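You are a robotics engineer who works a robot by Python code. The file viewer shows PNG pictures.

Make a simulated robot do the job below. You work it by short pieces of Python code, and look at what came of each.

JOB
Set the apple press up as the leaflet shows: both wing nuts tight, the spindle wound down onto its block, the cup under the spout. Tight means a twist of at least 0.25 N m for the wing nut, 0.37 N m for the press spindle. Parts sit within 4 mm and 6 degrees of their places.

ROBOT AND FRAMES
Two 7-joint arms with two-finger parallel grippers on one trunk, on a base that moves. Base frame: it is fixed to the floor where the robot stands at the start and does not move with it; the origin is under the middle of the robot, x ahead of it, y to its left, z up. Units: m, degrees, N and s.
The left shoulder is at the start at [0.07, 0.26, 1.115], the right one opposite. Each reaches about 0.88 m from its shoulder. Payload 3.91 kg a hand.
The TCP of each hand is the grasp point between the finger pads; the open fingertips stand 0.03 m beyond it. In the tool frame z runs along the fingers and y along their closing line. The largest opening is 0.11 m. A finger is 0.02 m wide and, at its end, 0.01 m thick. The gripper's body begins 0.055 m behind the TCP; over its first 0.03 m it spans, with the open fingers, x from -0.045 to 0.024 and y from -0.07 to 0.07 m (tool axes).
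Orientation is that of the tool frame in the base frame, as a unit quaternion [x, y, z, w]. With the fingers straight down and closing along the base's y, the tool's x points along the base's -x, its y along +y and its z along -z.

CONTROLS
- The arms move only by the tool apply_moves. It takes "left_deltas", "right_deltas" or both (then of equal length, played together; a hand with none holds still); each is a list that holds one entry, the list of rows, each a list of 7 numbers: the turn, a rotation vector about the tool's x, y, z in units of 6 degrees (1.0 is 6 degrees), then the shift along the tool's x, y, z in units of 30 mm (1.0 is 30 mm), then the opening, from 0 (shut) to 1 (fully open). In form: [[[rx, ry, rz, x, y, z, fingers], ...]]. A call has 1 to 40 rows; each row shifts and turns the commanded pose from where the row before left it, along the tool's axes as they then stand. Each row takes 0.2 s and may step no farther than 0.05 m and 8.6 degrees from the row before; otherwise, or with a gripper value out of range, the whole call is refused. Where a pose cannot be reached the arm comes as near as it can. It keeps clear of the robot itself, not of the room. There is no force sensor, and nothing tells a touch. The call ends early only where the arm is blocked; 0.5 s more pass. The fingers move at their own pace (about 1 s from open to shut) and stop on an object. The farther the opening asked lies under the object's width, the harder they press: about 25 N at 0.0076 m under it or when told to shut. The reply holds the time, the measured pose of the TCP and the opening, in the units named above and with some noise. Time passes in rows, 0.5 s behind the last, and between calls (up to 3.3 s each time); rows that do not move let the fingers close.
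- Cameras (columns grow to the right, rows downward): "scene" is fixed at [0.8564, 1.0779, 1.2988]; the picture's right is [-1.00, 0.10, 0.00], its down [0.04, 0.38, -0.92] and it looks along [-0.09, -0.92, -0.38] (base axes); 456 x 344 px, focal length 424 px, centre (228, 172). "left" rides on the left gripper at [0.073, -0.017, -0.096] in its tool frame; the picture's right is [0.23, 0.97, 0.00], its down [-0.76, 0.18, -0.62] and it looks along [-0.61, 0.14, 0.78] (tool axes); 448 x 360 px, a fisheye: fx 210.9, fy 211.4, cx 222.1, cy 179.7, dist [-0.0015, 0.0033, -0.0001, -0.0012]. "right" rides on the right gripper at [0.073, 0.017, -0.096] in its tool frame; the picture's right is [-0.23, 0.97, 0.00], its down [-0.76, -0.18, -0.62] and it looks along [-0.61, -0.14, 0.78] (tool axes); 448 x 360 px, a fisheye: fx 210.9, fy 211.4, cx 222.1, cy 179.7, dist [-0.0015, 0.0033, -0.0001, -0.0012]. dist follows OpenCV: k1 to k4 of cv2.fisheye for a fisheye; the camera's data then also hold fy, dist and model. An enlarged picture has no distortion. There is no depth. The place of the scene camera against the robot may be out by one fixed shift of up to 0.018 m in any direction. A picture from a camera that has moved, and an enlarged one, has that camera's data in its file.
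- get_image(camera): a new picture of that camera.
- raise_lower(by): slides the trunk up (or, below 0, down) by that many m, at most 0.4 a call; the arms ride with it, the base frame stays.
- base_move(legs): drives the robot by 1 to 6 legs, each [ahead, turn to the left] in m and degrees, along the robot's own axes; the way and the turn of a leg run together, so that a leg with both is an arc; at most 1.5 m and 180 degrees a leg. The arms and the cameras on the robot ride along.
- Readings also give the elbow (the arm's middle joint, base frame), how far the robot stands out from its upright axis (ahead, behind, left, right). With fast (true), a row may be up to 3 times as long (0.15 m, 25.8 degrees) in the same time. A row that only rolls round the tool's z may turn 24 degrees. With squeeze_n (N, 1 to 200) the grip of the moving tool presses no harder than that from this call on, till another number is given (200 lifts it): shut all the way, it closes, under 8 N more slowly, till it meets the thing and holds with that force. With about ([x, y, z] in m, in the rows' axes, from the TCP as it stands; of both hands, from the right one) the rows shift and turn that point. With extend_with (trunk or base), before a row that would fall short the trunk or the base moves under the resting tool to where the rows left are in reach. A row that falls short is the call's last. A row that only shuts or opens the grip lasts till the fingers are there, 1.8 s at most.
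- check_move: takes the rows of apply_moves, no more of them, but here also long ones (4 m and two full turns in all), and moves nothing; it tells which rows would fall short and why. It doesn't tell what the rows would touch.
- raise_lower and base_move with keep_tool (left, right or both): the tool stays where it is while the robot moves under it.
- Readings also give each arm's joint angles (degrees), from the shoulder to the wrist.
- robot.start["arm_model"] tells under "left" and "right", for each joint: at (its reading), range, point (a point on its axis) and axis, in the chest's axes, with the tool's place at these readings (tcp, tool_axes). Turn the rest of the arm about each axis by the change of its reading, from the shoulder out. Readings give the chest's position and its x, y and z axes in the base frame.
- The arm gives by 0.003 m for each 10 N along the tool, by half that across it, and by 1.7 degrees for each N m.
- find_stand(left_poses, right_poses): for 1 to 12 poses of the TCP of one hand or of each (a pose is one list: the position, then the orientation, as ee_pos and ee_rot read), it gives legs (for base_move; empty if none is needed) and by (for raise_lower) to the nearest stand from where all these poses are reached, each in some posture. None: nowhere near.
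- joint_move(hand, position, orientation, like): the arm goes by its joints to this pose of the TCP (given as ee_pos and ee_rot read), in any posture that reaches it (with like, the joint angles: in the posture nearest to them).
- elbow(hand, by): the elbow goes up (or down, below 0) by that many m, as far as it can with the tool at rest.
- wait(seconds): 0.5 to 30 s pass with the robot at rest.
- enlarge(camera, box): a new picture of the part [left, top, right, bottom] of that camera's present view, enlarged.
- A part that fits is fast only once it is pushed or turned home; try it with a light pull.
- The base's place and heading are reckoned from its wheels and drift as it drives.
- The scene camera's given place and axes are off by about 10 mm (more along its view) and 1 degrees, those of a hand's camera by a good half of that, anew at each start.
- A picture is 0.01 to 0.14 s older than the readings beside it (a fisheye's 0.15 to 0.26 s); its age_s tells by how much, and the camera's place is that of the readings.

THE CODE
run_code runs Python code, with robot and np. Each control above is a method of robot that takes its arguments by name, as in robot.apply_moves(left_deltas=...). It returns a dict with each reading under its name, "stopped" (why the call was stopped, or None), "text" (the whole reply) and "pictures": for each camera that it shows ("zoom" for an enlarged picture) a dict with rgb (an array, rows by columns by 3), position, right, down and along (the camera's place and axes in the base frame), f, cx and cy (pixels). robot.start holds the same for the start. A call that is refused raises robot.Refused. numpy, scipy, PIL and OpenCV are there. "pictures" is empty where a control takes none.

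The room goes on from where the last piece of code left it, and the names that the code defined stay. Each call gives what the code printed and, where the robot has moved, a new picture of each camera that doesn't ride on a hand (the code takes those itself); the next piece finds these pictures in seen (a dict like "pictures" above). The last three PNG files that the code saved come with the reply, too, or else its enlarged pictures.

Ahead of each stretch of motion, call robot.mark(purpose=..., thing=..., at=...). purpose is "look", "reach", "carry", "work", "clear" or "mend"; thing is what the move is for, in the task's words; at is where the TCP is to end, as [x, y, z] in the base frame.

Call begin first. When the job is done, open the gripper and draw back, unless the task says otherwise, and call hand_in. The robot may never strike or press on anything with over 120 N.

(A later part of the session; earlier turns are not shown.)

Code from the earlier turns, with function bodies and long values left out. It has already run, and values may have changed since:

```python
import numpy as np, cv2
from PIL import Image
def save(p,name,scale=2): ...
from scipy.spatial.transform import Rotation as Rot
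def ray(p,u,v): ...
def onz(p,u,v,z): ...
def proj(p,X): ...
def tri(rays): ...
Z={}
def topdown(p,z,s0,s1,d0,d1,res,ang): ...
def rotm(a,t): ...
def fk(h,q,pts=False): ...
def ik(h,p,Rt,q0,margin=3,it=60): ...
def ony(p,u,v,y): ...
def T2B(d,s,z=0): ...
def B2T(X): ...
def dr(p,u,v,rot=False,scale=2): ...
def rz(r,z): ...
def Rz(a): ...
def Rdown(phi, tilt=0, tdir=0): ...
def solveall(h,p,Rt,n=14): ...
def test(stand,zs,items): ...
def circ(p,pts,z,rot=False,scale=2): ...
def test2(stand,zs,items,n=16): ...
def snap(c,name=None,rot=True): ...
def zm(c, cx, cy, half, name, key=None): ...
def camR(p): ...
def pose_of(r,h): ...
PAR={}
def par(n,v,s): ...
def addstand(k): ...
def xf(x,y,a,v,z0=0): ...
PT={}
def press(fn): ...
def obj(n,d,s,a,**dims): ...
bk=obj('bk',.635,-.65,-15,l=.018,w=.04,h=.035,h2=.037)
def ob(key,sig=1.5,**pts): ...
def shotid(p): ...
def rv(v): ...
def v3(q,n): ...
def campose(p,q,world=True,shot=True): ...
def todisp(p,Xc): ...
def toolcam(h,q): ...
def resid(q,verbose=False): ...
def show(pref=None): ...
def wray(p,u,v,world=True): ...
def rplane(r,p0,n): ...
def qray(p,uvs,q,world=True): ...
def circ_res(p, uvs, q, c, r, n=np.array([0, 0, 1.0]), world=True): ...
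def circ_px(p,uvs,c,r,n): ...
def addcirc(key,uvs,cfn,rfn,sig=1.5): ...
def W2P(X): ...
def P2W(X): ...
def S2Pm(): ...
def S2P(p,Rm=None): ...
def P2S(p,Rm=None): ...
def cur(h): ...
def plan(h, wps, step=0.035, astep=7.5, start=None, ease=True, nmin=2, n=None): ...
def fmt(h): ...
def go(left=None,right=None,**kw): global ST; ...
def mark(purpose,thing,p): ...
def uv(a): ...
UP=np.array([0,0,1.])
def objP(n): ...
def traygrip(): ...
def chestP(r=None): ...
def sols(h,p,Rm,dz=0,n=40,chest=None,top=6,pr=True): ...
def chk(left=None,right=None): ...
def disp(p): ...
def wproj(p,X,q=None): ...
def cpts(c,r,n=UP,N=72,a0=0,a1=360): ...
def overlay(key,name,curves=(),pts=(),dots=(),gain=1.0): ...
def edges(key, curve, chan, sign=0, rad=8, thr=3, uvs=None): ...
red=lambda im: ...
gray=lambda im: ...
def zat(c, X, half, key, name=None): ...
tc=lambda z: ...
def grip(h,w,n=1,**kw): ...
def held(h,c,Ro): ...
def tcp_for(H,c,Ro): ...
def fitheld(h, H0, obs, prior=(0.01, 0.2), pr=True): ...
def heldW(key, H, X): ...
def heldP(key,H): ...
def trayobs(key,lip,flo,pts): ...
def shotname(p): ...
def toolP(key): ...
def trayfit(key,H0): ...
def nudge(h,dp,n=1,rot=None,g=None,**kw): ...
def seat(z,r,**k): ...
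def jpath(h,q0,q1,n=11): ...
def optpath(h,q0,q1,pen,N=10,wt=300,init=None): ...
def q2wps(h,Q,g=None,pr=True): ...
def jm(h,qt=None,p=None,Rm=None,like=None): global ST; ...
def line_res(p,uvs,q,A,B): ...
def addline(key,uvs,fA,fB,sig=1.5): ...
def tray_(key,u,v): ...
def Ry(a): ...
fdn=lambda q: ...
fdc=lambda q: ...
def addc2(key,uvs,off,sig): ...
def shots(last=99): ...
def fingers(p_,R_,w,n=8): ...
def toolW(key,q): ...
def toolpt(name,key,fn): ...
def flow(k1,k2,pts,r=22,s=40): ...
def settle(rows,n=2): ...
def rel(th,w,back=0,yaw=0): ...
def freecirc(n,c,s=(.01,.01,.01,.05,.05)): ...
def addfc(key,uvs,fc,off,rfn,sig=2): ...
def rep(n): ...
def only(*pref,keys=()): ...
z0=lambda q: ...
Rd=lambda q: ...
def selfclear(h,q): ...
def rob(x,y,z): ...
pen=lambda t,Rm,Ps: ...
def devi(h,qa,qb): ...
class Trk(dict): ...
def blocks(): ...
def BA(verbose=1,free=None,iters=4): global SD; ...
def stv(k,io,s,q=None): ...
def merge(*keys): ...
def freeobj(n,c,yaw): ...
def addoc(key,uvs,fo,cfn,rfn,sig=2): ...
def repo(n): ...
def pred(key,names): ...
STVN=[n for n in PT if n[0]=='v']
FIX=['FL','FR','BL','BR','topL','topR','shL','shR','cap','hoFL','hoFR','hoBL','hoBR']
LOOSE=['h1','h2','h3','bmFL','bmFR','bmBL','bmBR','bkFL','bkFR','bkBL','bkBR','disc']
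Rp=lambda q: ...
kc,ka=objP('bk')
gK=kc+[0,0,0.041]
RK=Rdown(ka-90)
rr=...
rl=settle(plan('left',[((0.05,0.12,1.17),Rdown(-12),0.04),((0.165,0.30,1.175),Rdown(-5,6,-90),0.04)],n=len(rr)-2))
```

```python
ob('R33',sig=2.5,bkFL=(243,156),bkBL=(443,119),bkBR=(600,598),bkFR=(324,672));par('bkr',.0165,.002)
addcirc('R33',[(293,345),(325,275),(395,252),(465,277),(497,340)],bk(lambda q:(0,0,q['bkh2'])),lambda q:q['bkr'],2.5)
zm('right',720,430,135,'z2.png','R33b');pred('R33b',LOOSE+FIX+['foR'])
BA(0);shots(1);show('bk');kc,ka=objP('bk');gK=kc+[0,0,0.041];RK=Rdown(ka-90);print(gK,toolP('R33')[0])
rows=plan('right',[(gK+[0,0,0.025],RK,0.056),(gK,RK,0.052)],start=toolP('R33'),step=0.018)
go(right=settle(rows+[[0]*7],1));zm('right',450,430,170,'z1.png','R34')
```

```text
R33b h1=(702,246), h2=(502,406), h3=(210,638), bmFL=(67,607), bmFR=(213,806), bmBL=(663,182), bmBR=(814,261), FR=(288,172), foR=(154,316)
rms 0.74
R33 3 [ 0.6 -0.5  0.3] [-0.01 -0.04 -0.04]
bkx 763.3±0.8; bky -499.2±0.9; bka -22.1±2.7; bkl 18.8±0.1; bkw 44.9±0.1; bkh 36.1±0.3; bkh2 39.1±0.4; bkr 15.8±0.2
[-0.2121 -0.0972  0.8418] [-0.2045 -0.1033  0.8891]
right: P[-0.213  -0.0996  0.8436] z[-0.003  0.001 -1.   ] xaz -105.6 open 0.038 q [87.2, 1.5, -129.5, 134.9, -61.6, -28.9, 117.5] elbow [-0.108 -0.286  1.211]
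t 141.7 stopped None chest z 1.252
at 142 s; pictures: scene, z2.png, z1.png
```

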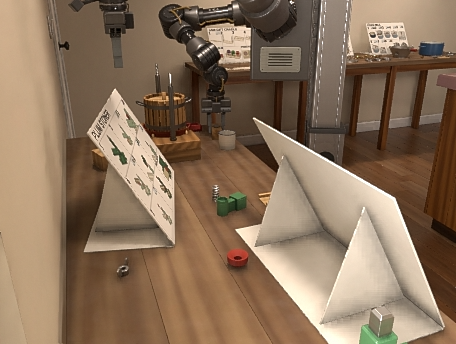

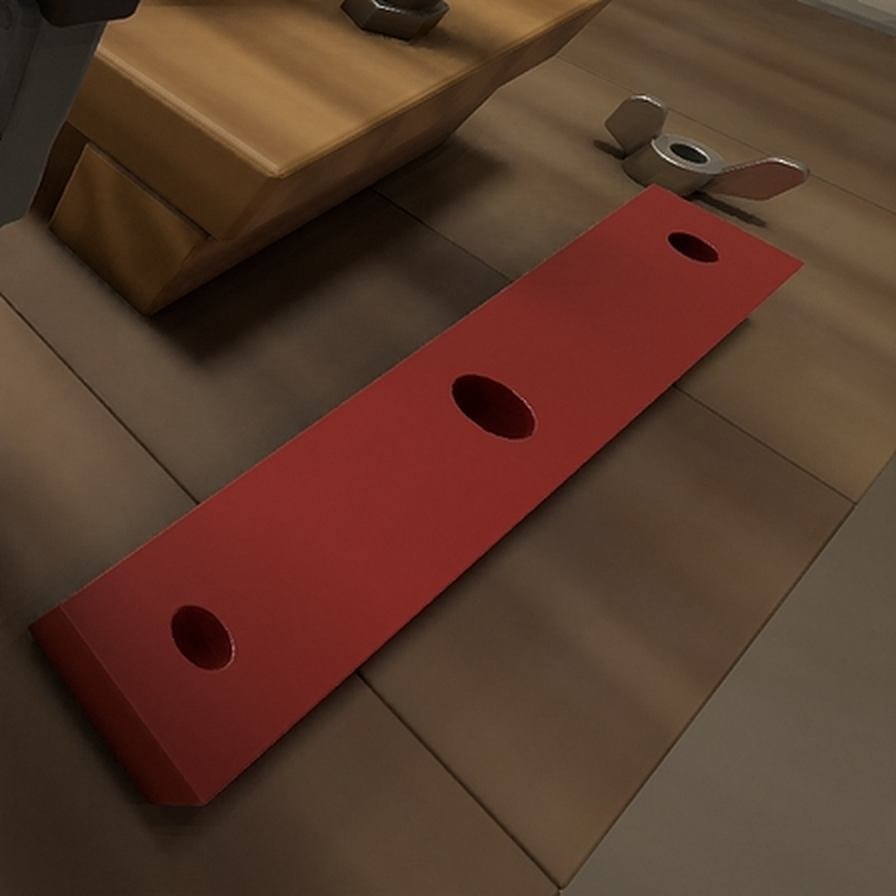

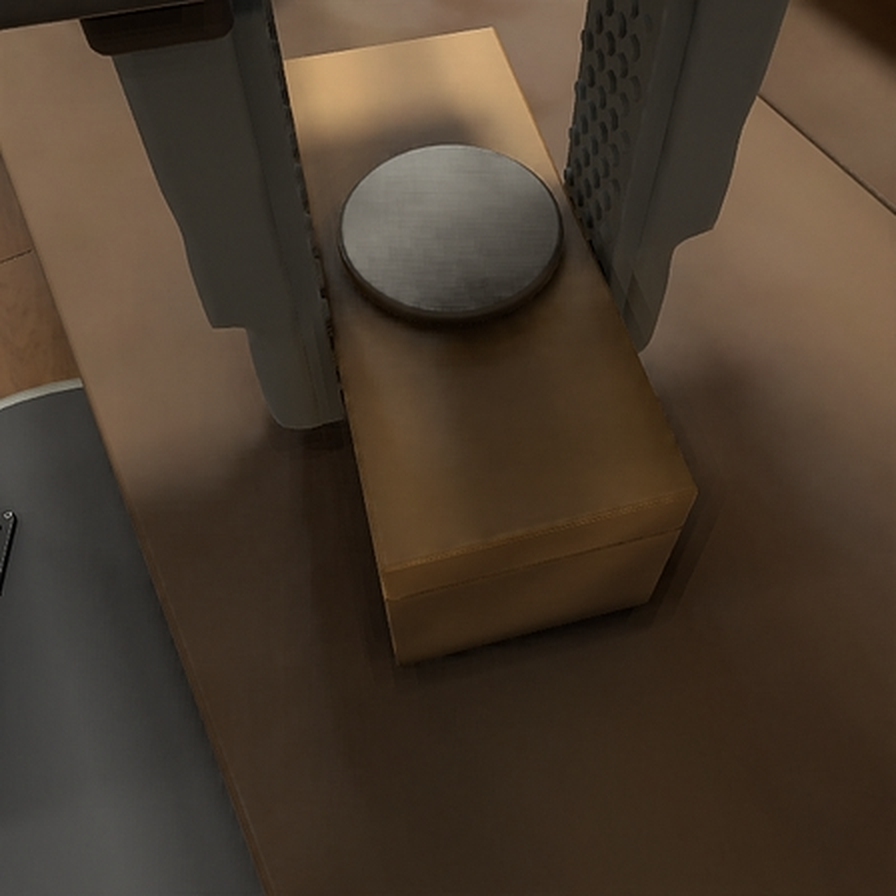

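```python
ob('R33b',sig=2.5,h1=(693,246),h2=(494,406),h3=(203,637),bmFL=(61,605),bmFR=(206,805),bmBL=(654,183),bmBR=(805,263),FR=(277,176),foR=(149,317))
BA(0);shots(1)
q=PAR
def blockobs(key,pts,disc):
    q=PAR;M=dict(FL=(-q['bkl'],q['bkw'],q['bkh']),FR=(-q['bkl'],-q['bkw'],q['bkh']),BL=(q['bkl'],q['bkw'],q['bkh']),BR=(q['bkl'],-q['bkw'],q['bkh']),FRb=(-q['bkl'],-q['bkw'],0),BRb=(q['bkl'],-q['bkw'],0))
    return [('p',key,M[k],v,2) for k,v in pts.items()]+[('c',key,(0,0,q['bkh2']),q['bkr'],UP,disc,2)]
kc,ka=objP('bk');HK=held('right',kc,Rz(ka))
KOBS=blockobs('R34',dict(BL=(492,27),BR=(698,490),FR=(383,570),FRb=(398,665),BRb=(651,601)),[(339,235),(375,170),(455,144),(530,168),(563,230)])
HK=fitheld('right',HK,KOBS,prior=(0.005,0.03));print(HK)
ZT=PAR['zt'];ZB=ZT+PAR['hb'];pg=W2P(PT['peg2'](PAR))
tK=tcp_for(HK,pg+[0,0,0.014],Rz(90));print(tK)
p0,R0=cur('right');mark('carry','block',tK[0]-[0,0,0.04])
rows=settle(plan('right',[(p0+[0.004,0,0.04],R0,None),((-0.158,-0.10,0.965),Rdown(-85),None),((-0.125,-0.06,1.055),Rdown(-45),None),((-0.05,-0.012,1.072),Rdown(-10),None),tK+(None,)],step=0.028));print(len(rows))
if chk(right=rows):
    go(right=rows);zm('right',450,430,170,'z1.png','R35');zm('scene',335,185,60,'z2.png','S35');pl=snap('left','l.png')
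    pred('R35',[n for n in STVN if n[-2]=='o']+FIX)
```

```text
rms 0.74
R33 3 [ 0.5 -0.5  0.3] [ 0.01 -0.08 -0.05]
fit rms 0.68 dt mm [ 0.7  0.6 -0.7] dr deg [-0.2  0.4 -0.4] sd [0.3 0.3 0.4] [0.4 0.3 0.2]
(array([-0.0019,  0.0002,  0.042 ]), array([[-0.0047, -1.    , -0.007 ],
       [-1.    ,  0.0047, -0.001 ],
       [ 0.001 ,  0.007 , -1.    ]]))
(array([ 0.0039, -0.0008,  1.0616]), array([[ 1.    , -0.0047, -0.007 ],
       [-0.0047, -1.    ,  0.001 ],
       [-0.007 , -0.001 , -1.    ]]))
21
CHK every row is in reach
right: P[0.003  0.0007 1.0602] z[-0.006  0.001 -1.   ] xaz -0.4 open 0.038 q [118.3, -10.1, -110.5, 98.9, -60.2, 24.0, -4.4] elbow [-0.119 -0.191  1.414]
t 146.0 stopped None chest z 1.25
R35 v10op=(591,832), v10om=(489,862), v11op=(703,753), v11om=(624,815), v12op=(773,648), v12om=(726,727), v13op=(799,536), v13om=(784,618), v14op=(786,430), v14om=(799,506), v15op=(743,341), v15om=(777,405), v16op=(679,271), v16om=(727,320), v17op=(601,222), v17om=(659,256), v18op=(516,194), v18om=(579,213), v19op=(427,187), v19om=(492,190), v0op=(338,200), v0om=(403,189), v1op=(253,234), v1om=(315,207), v2op=(178,289), v2om=(232,247), v3op=(117,365), v3om=(160,307), v4op=(79,459), v4om=(104,388), v5op=(73,568), v5om=(74,487), v6op=(107,680), v6om=(77,598), v7op=(187,779), v7om=(124,708), v8op=(307,847), v8om=(216,801), v9op=(450,866), v9om=(344,857), FL=(737,318)
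at 146 s; pictures: scene, z1.png, z2.png, l.png
```

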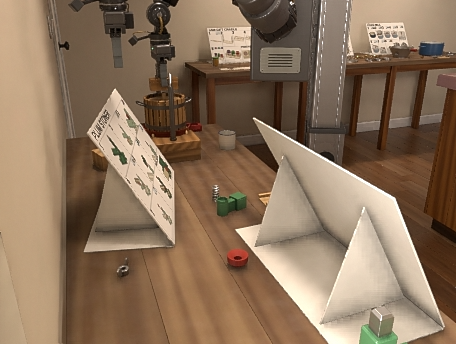

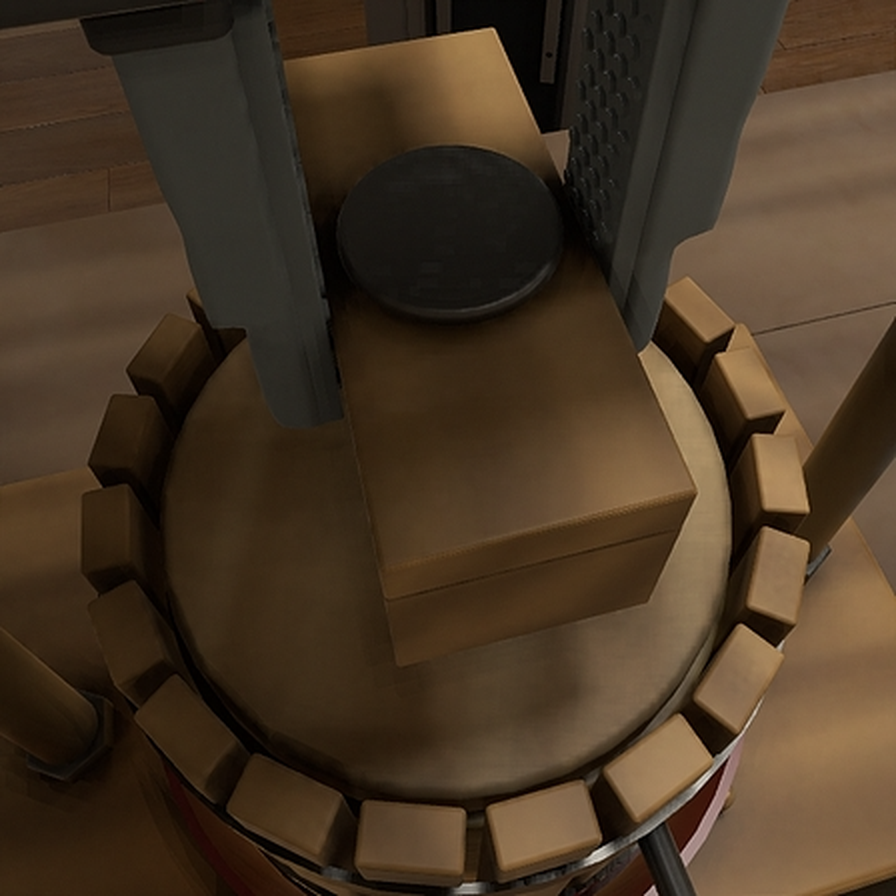

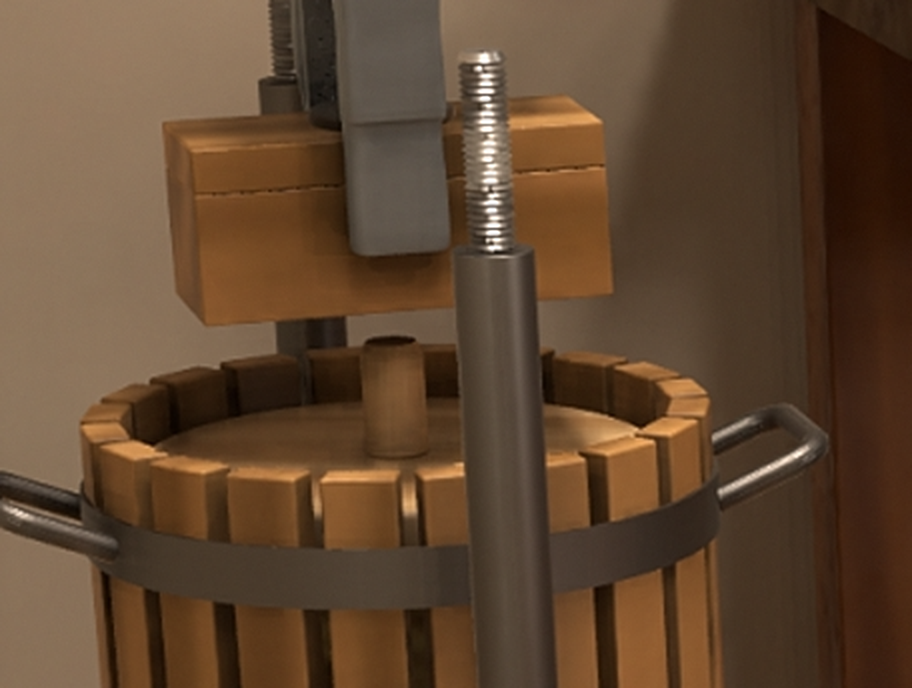

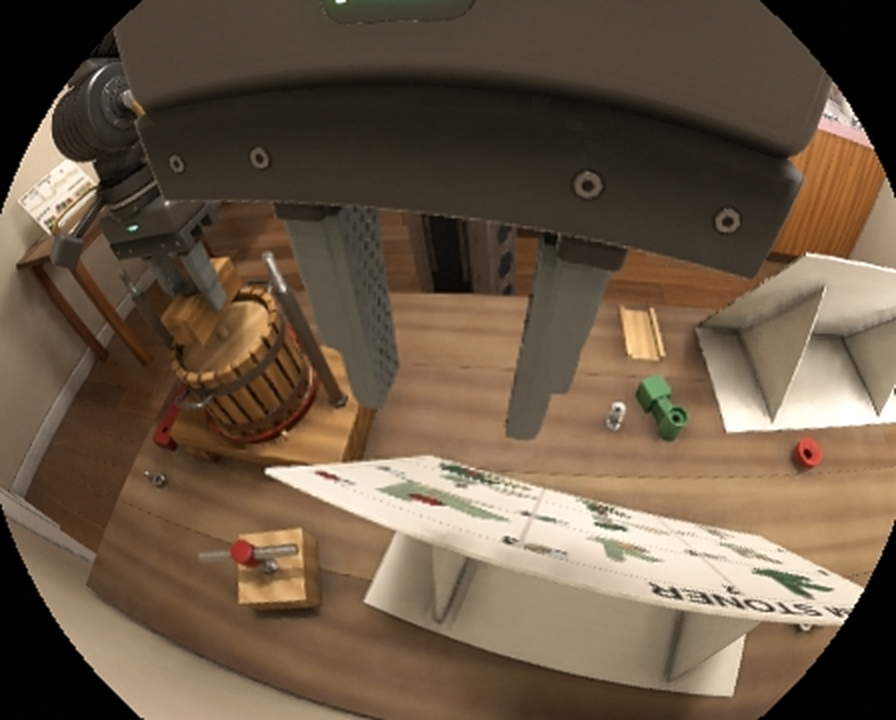

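```python
import inspect
print(fmt('right')); print(fmt('left'))
```

```text
right: P[0.003  0.0007 1.0602] z[-0.006  0.001 -1.   ] xaz -0.4 open 0.038 q [118.3, -10.1, -110.5, 98.9, -60.2, 24.0, -4.4] elbow [-0.119 -0.191  1.414]
left: P[0.1678 0.2999 1.1739] z[-0.004 -0.101 -0.995] xaz -5.2 open 0.0401 q [145.8, 52.8, -133.7, 112.8, -76.1, 31.3, -17.5] elbow [0.025 0.528 1.44 ]
at 146 s; pictures: none, as the robot has not moved
```

```python
ob('R35',3,v10op=(602,840),v10om=(495,868),v11op=(714,760),v12op=(784,653),v13op=(810,541),v14op=(796,434),v15op=(752,345),v16op=(687,276),v4op=(87,463),v5om=(81,492),v8om=(225,808),v9om=(353,866))
BA()
c,Rb=heldP('R35',HK);print(c,Rot.from_matrix(Rb).as_euler('xyz',degrees=True));print(toolP('R35')[0],PT['peg2'](PAR) if callable(PT['peg2']) else PT['peg2'])
print({k:round(v,4) for k,v in PAR.items() if k.startswith('bk')})
zm('scene',335,170,60,'a.png','S35b')
```

```text
R1base hobFR [-0.2  4.1]
L6 foL [ 2.5 -5.1]
R21c bkBR [-4.7 -5.9]
rms 0.74
[0.0007 0.0009 1.0169] [-0.0463 -0.0154 89.7762]
[0.0029 0.001  1.0589] [ 0.9464 -0.3527  1.0055]
{'bkx': np.float64(0.7634), 'bky': np.float64(-0.4992), 'bka': np.float64(-0.0222), 'bkl': np.float64(0.0188), 'bkw': np.float64(0.0449), 'bkh': np.float64(0.0362), 'bkh2': np.float64(0.0391), 'bkr': np.float64(0.0159)}
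at 146 s; pictures: a.png
```

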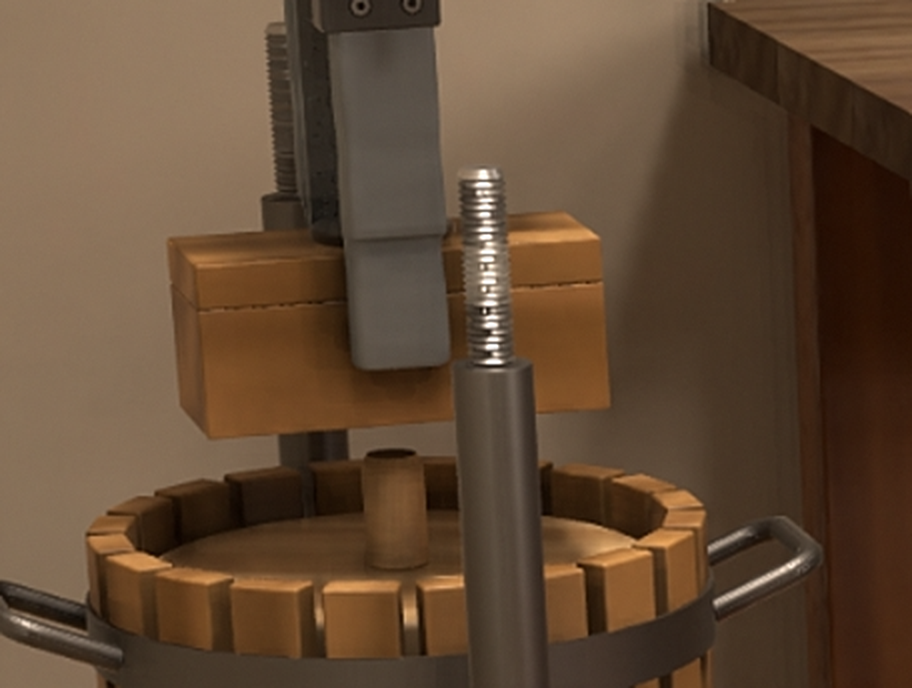

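```python
mark('carry','pressing block',[0.0039,-0.0011,1.022])
rows=nudge('right',[0.0009,-0.0018,-0.006],1)+nudge('right',[0,0,-0.012],2)
go(right=settle(rows))
zm('scene',335,170,60,'a.png','S36')
```

```text
right: P[ 0.0048 -0.0023  1.0432] z[-0.004  0.001 -1.   ] xaz -0.2 open 0.038 q [116.3, -10.4, -111.8, 98.7, -59.6, 22.0, -5.1] elbow [-0.114 -0.193  1.4  ]
t 147.1 stopped None chest z 1.25
at 147 s; pictures: scene, a.png
```

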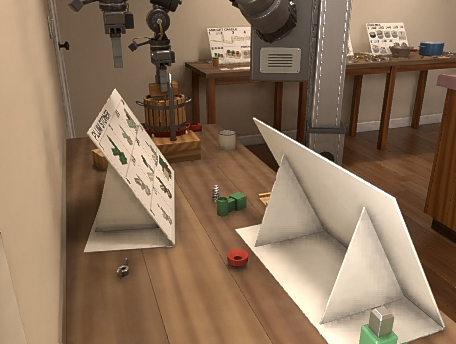

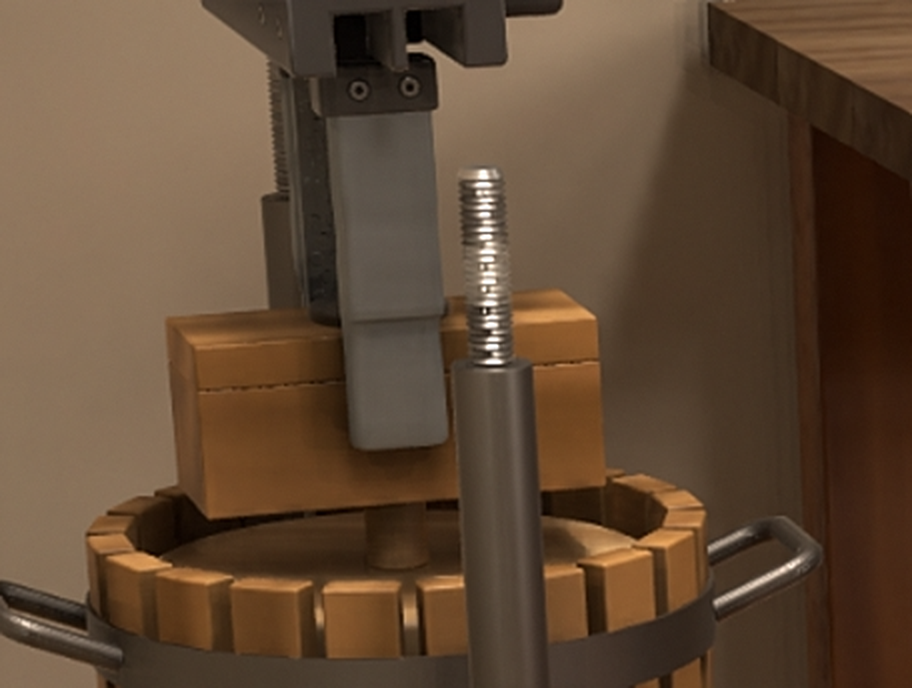

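```python
go(right=settle(nudge('right',[-0.0003,0.0004,-0.0205],3)))
zm('scene',335,170,60,'a.png','S37')
```

```text
right: P[ 0.0046 -0.0006  1.0246] z[-0.    -0.002 -1.   ] xaz -0.1 open 0.038 q [114.3, -11.1, -113.0, 98.4, -59.2, 19.8, -5.0] elbow [-0.11  -0.189  1.387]
t 148.2 stopped None chest z 1.2498
at 148 s; pictures: scene, a.png
```

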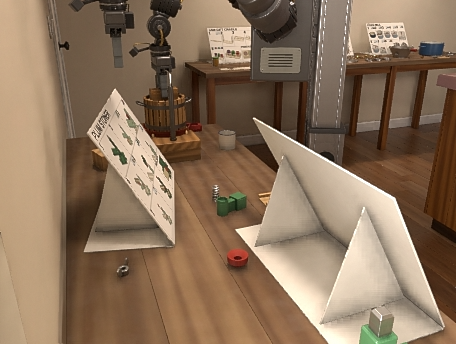

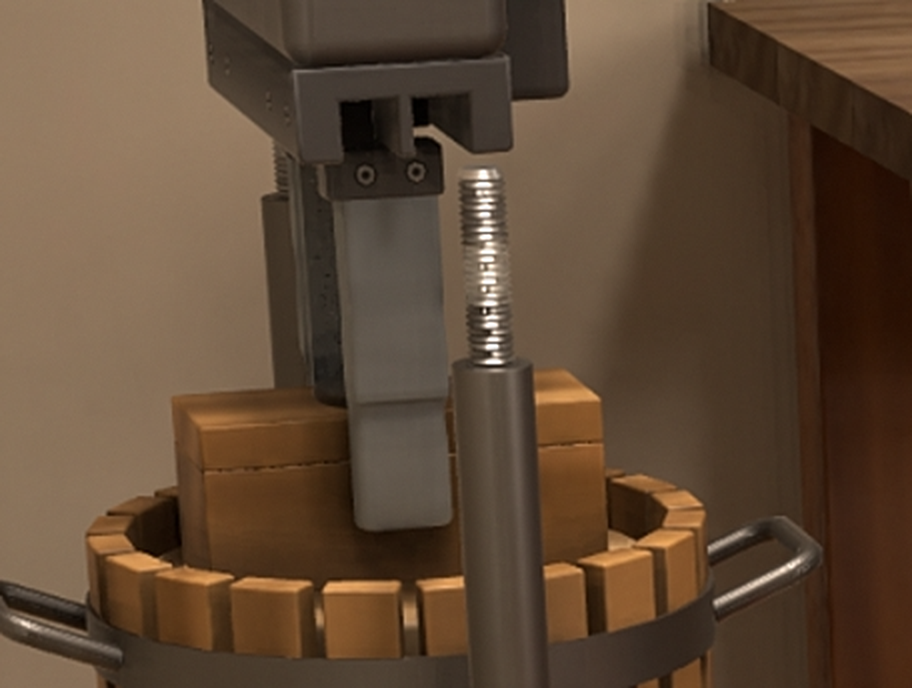

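```python
ks=['a','b','c','d','e','f','g','h','i','j','k','l','m','n','o','p','top','fin','q']
ims=[]
for k in ks:
    im=Image.fromarray(disp(Z[k]).astype(np.uint8));im.thumbnail((300,300));d=Image.new('RGB',(300,300));d.paste(im,(0,0))
    from PIL import ImageDraw
    ImageDraw.Draw(d).text((4,4),k,fill=(0,255,0));ims.append(d)
W=Image.new('RGB',(1500,1200))
for i,d in enumerate(ims): W.paste(d,((i%5)*300,(i//5)*300))
W.save('a.png')
```

```text
Traceback (most recent call last):
  File "code117", line 4, in <module>
    im=Image.fromarray(disp(Z[k]).astype(np.uint8));im.thumbnail((300,300));d=Image.new('RGB',(300,300));d.paste(im,(0,0))
                       ~~~~^^^^^^
  File "code31", line 5, in disp
    if p['cam']!='scene': im=im.rotate(180)
       ~^^^^^^^
KeyError: 'cam'
at 148 s; pictures: none, as the robot has not moved
```

```python
def raw(k):
    p=Z[k]
    if 'cam' in p: return Image.fromarray(disp(p).astype(np.uint8))
    return Image.fromarray(p['rgb']).rotate(180)
ims=[]
for k in ks:
    im=raw(k);im.thumbnail((300,300));d=Image.new('RGB',(300,300));d.paste(im,(0,0))
    ImageDraw.Draw(d).text((4,4),k,fill=(0,255,0));ims.append(d)
W=Image.new('RGB',(1500,1200))
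for i,d in enumerate(ims): W.paste(d,((i%5)*300,(i//5)*300))
W.save('a.png')
```

```text
at 148 s; pictures: a.png
```

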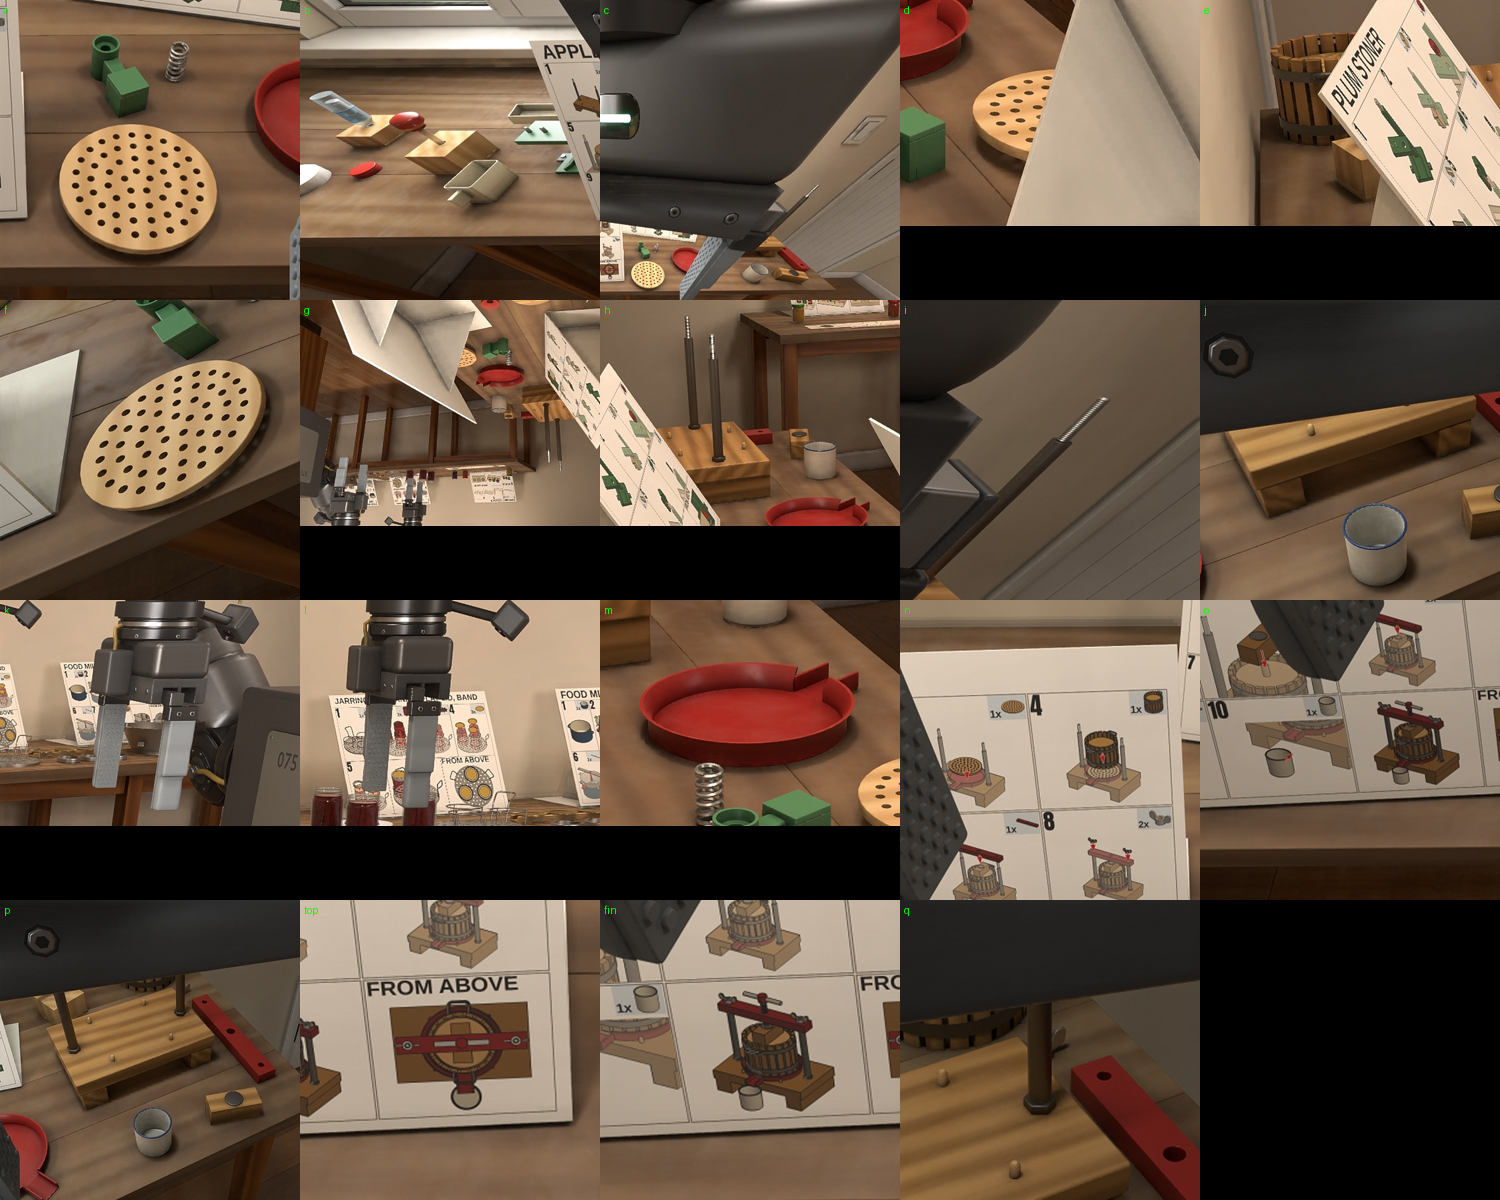

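```python
raw('R33b').save('a.png');raw('fin').resize((900,900),Image.LANCZOS).save('z1.png');raw('R30').save('z2.png')
```

```text
at 148 s; pictures: a.png, z1.png, z2.png
```

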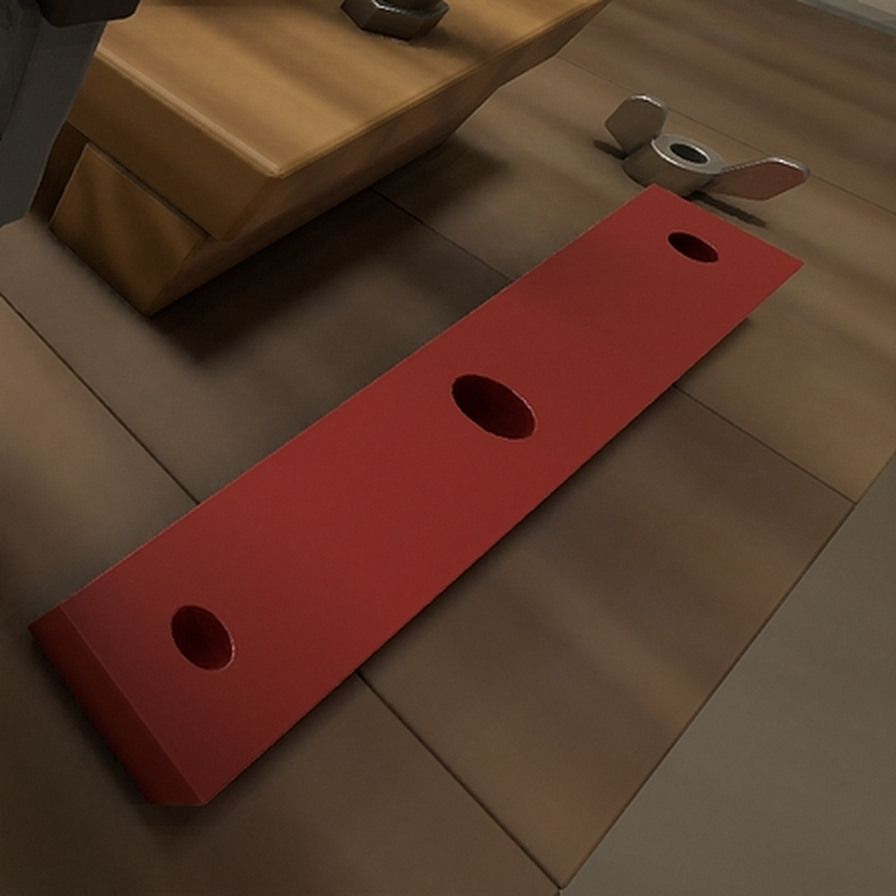

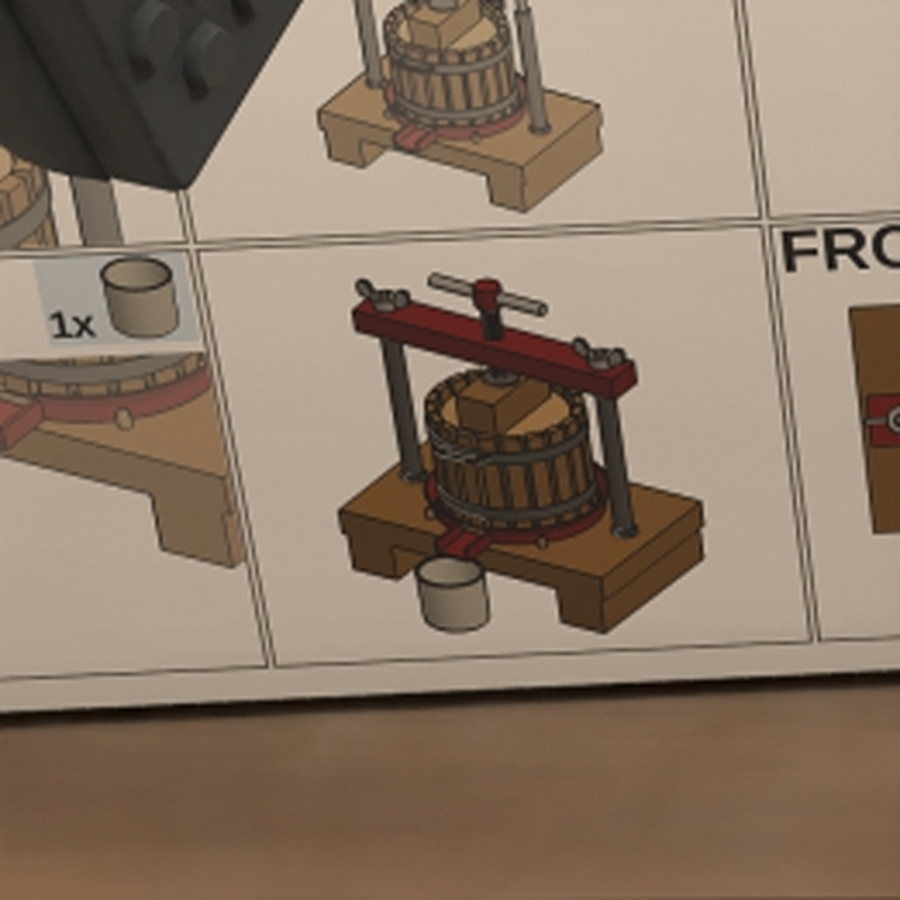

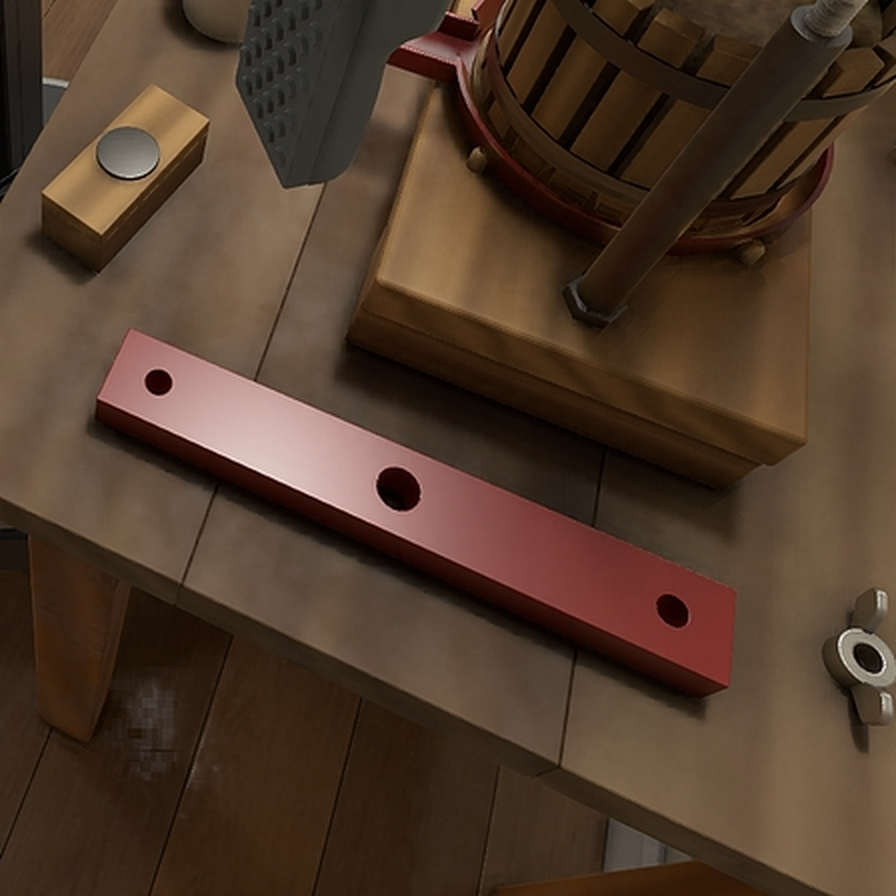

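```python
zm('scene',248,538,40,'a.png','Sn1')
zm('scene',260,340,200,'z1.png','Slf')
raw('L28n').save('z2.png')
t,Rt,Ps,As=fk('right',np.array([114.3, -11.1, -113.0, 98.4, -59.2, 19.8, -5.0]),True);print([np.round(Rt.T@(p-t),3) for p in Ps])
```

```text
[array([-0.431,  0.073, -0.224]), array([-0.462,  0.138, -0.224]), array([-0.361,  0.162, -0.27 ]), array([-0.113,  0.19 , -0.364]), array([-0.026, -0.002, -0.263]), array([ 0.  , -0.  , -0.19]), array([ 0.   , -0.   , -0.135])]
at 148 s; pictures: a.png, z1.png, z2.png
```

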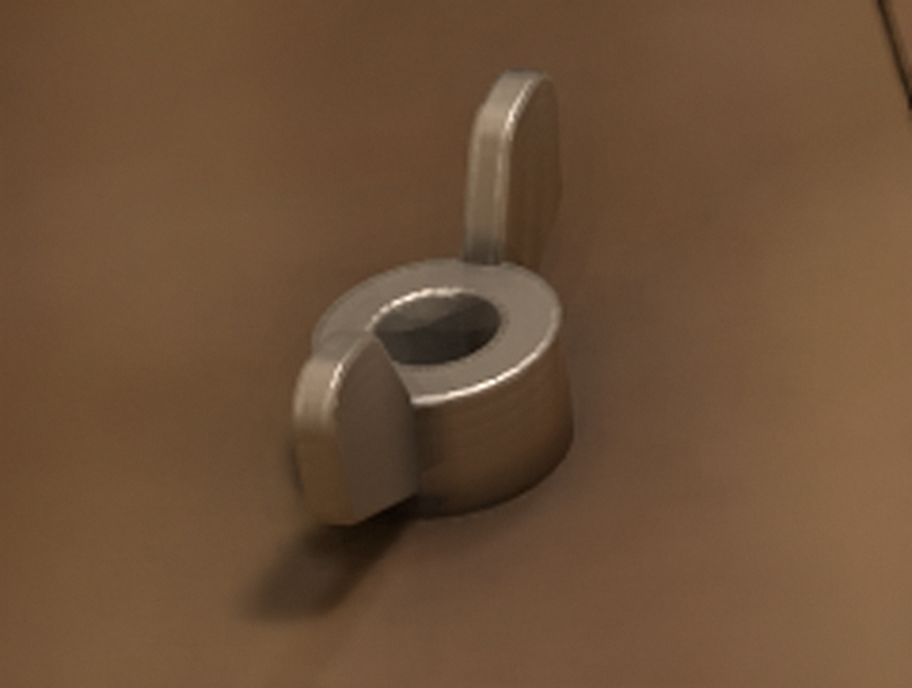

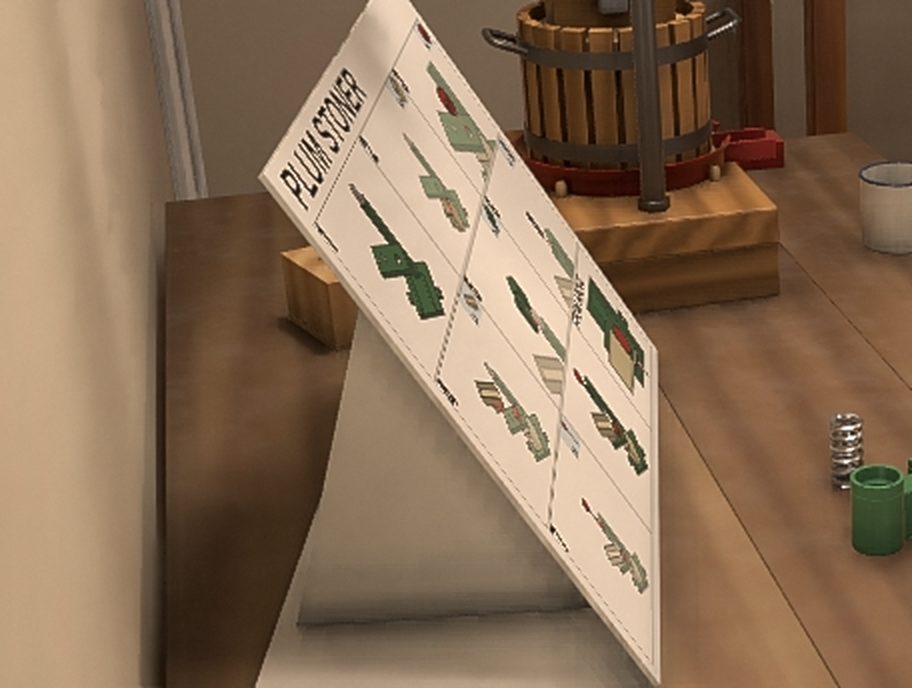

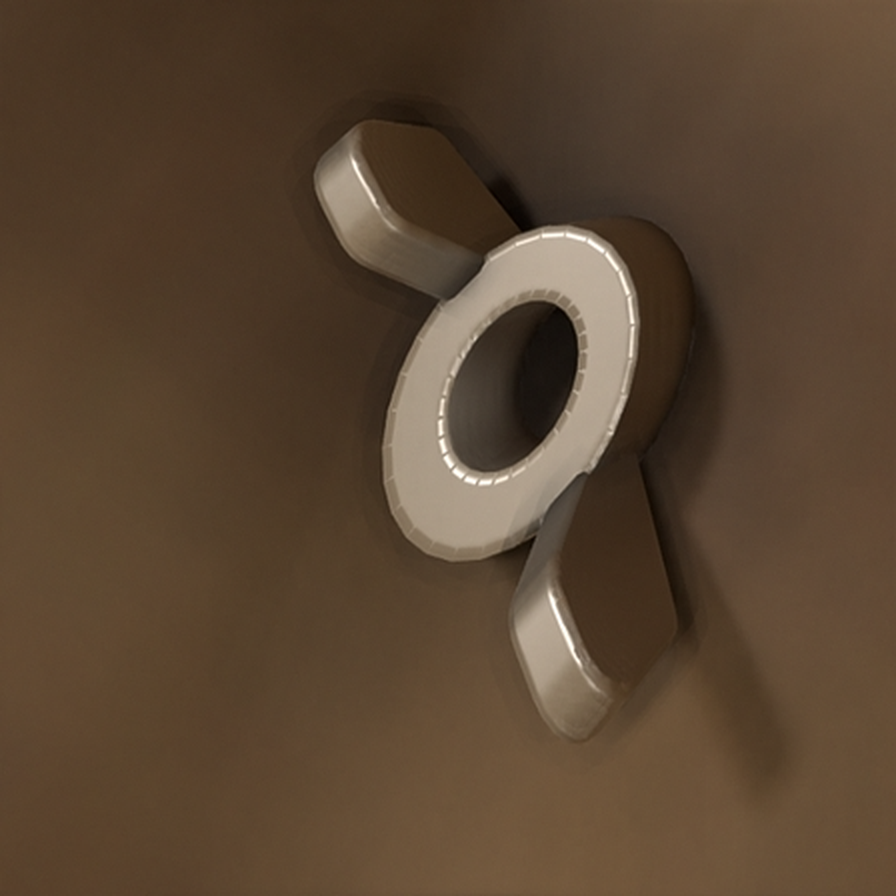

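```python
for k,v in dict(ntr=0.0105,nth=0.011,nti=0.0055,ntt=0.002,ntBr=0.017,ntBz=0.021,ntCr=0.025,ntCz=0.022,ntDr=0.025,ntDz=0.009,ntEz=0.002).items(): par(k,v,0.005)
def nutpts(q):
    d={}
    for w,s in (('p',1),('m',-1)):
        for f,t in (('l',1),('r',-1)):
            for n,(r_,z_) in dict(A=(q['ntr']*0.98,q['nth']),B=(q['ntBr'],q['ntBz']),C=(q['ntCr'],q['ntCz']),D=(q['ntDr'],q['ntDz']),E=(q['ntr']*0.98,q['ntEz'])).items(): d[n+w+f]=np.array([s*r_,t*q['ntt'],z_])
    return d
def mknut(n,xy,a):
    c=P2W([xy[0],xy[1],ZT]);par(n+'x',c[0],.05);par(n+'y',c[1],.05);par(n+'a',np.radians(a)+PAR['pa'],.5)
    F=lambda fn:(lambda q: xf(q[n+'x'],q[n+'y'],q[n+'a'],fn(q),q['zt']))
    for k in nutpts(PAR): PT[n+k]=F(lambda q,k=k:nutpts(q)[k])
    PT[n+'t']=F(lambda q:(0,0,q['nth']));PT[n+'b']=F(lambda q:(0,0,0))
    return F
N1=mknut('n1',(0.234,0.691),80);N2=mknut('n2',(0.131,-0.179),90)
L=[k for k in PT if k.startswith('n1')]
pred('Sn1',L);pred('L28n',L)
L2=[k for k in PT if k.startswith('n2')]
for k in ['R21n','R22n','R30','R33b']: pred(k,L2)
raw('R21n').save('a.png');raw('R22n').save('z1.png')
```

```text
Sn1 n1Apl=(457,451), n1Bpl=(441,399), n1Cpl=(434,447), n1Dpl=(449,577), n1Epl=(468,539), n1Apr=(409,456), n1Bpr=(392,404), n1Cpr=(384,452), n1Dpr=(400,582), n1Epr=(420,544), n1Aml=(471,309), n1Bml=(465,167), n1Cml=(469,105), n1Dml=(483,230), n1Eml=(482,395), n1Amr=(424,313), n1Bmr=(417,171), n1Cmr=(422,109), n1Dmr=(437,235), n1Emr=(434,400), n1t=(441,381), n1b=(453,488)
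L28n n1Apl=(687,464), n1Bpl=(698,542), n1Cpl=(772,608), n1Dpl=(831,561), n1Epl=(730,442), n1Apr=(654,527), n1Bpr=(661,612), n1Cpr=(735,682), n1Dpr=(799,627), n1Epr=(699,501), n1Aml=(513,330), n1Bml=(393,303), n1Cml=(321,252), n1Dml=(410,238), n1Eml=(563,316), n1Amr=(477,387), n1Bmr=(353,362), n1Cmr=(280,310), n1Dmr=(374,292), n1Emr=(530,370), n1t=(581,425), n1b=(639,401)
R21n n2Apl=(373,387), n2Bpl=(363,318), n2Cpl=(341,264), n2Dpl=(331,299), n2Epl=(366,410), n2Apr=(399,379), n2Bpr=(388,309), n2Cpr=(367,255), n2Dpr=(356,291), n2Epr=(391,402), n2Aml=(433,525), n2Bml=(463,547), n2Cml=(489,602), n2Dml=(475,632), n2Eml=(424,546), n2Amr=(459,516), n2Bmr=(490,538), n2Cmr=(516,593), n2Dmr=(502,623), n2Emr=(450,537), n2t=(416,451), n2b=(405,478)
R22n n2Apl=(440,261), n2Bpl=(401,159), n2Cpl=(401,61), n2Dpl=(456,91), n2Epl=(477,275), n2Apr=(486,248), n2Bpr=(447,146), n2Cpr=(447,49), n2Dpr=(500,79), n2Epr=(522,263), n2Aml=(429,531), n2Bml=(376,623), n2Cml=(364,748), n2Dml=(429,746), n2Eml=(468,538), n2Amr=(477,517), n2Bmr=(428,608), n2Cmr=(418,731), n2Dmr=(480,730), n2Emr=(515,523), n2t=(458,385), n2b=(504,398)
R30 n2Apl=(852,621), n2Bpl=(866,598), n2Cpl=(867,578), n2Dpl=(849,586), n2Epl=(839,626), n2Apr=(863,626), n2Bpr=(877,603), n2Cpr=(879,582), n2Dpr=(860,591), n2Epr=(850,631), n2Aml=(852,674), n2Bml=(867,687), n2Cml=(869,708), n2Dml=(849,714), n2Eml=(839,678), n2Amr=(863,679), n2Bmr=(879,692), n2Cmr=(881,714), n2Dmr=(861,719), n2Emr=(850,683), n2t=(857,649), n2b=(841,655)
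R33b n2Apl=(645,139), n2Bpl=(650,108), n2Cpl=(627,93), n2Dpl=(594,121), n2Epl=(622,157), n2Apr=(650,135), n2Bpr=(655,104), n2Cpr=(632,90), n2Dpr=(599,117), n2Epr=(627,153), n2Aml=(714,173), n2Bml=(770,164), n2Cml=(804,177), n2Dml=(761,203), n2Eml=(688,191), n2Amr=(719,169), n2Bmr=(775,160), n2Cmr=(809,172), n2Dmr=(765,199), n2Emr=(693,187), n2t=(681,154), n2b=(651,175)
at 148 s; pictures: a.png, z1.png
```

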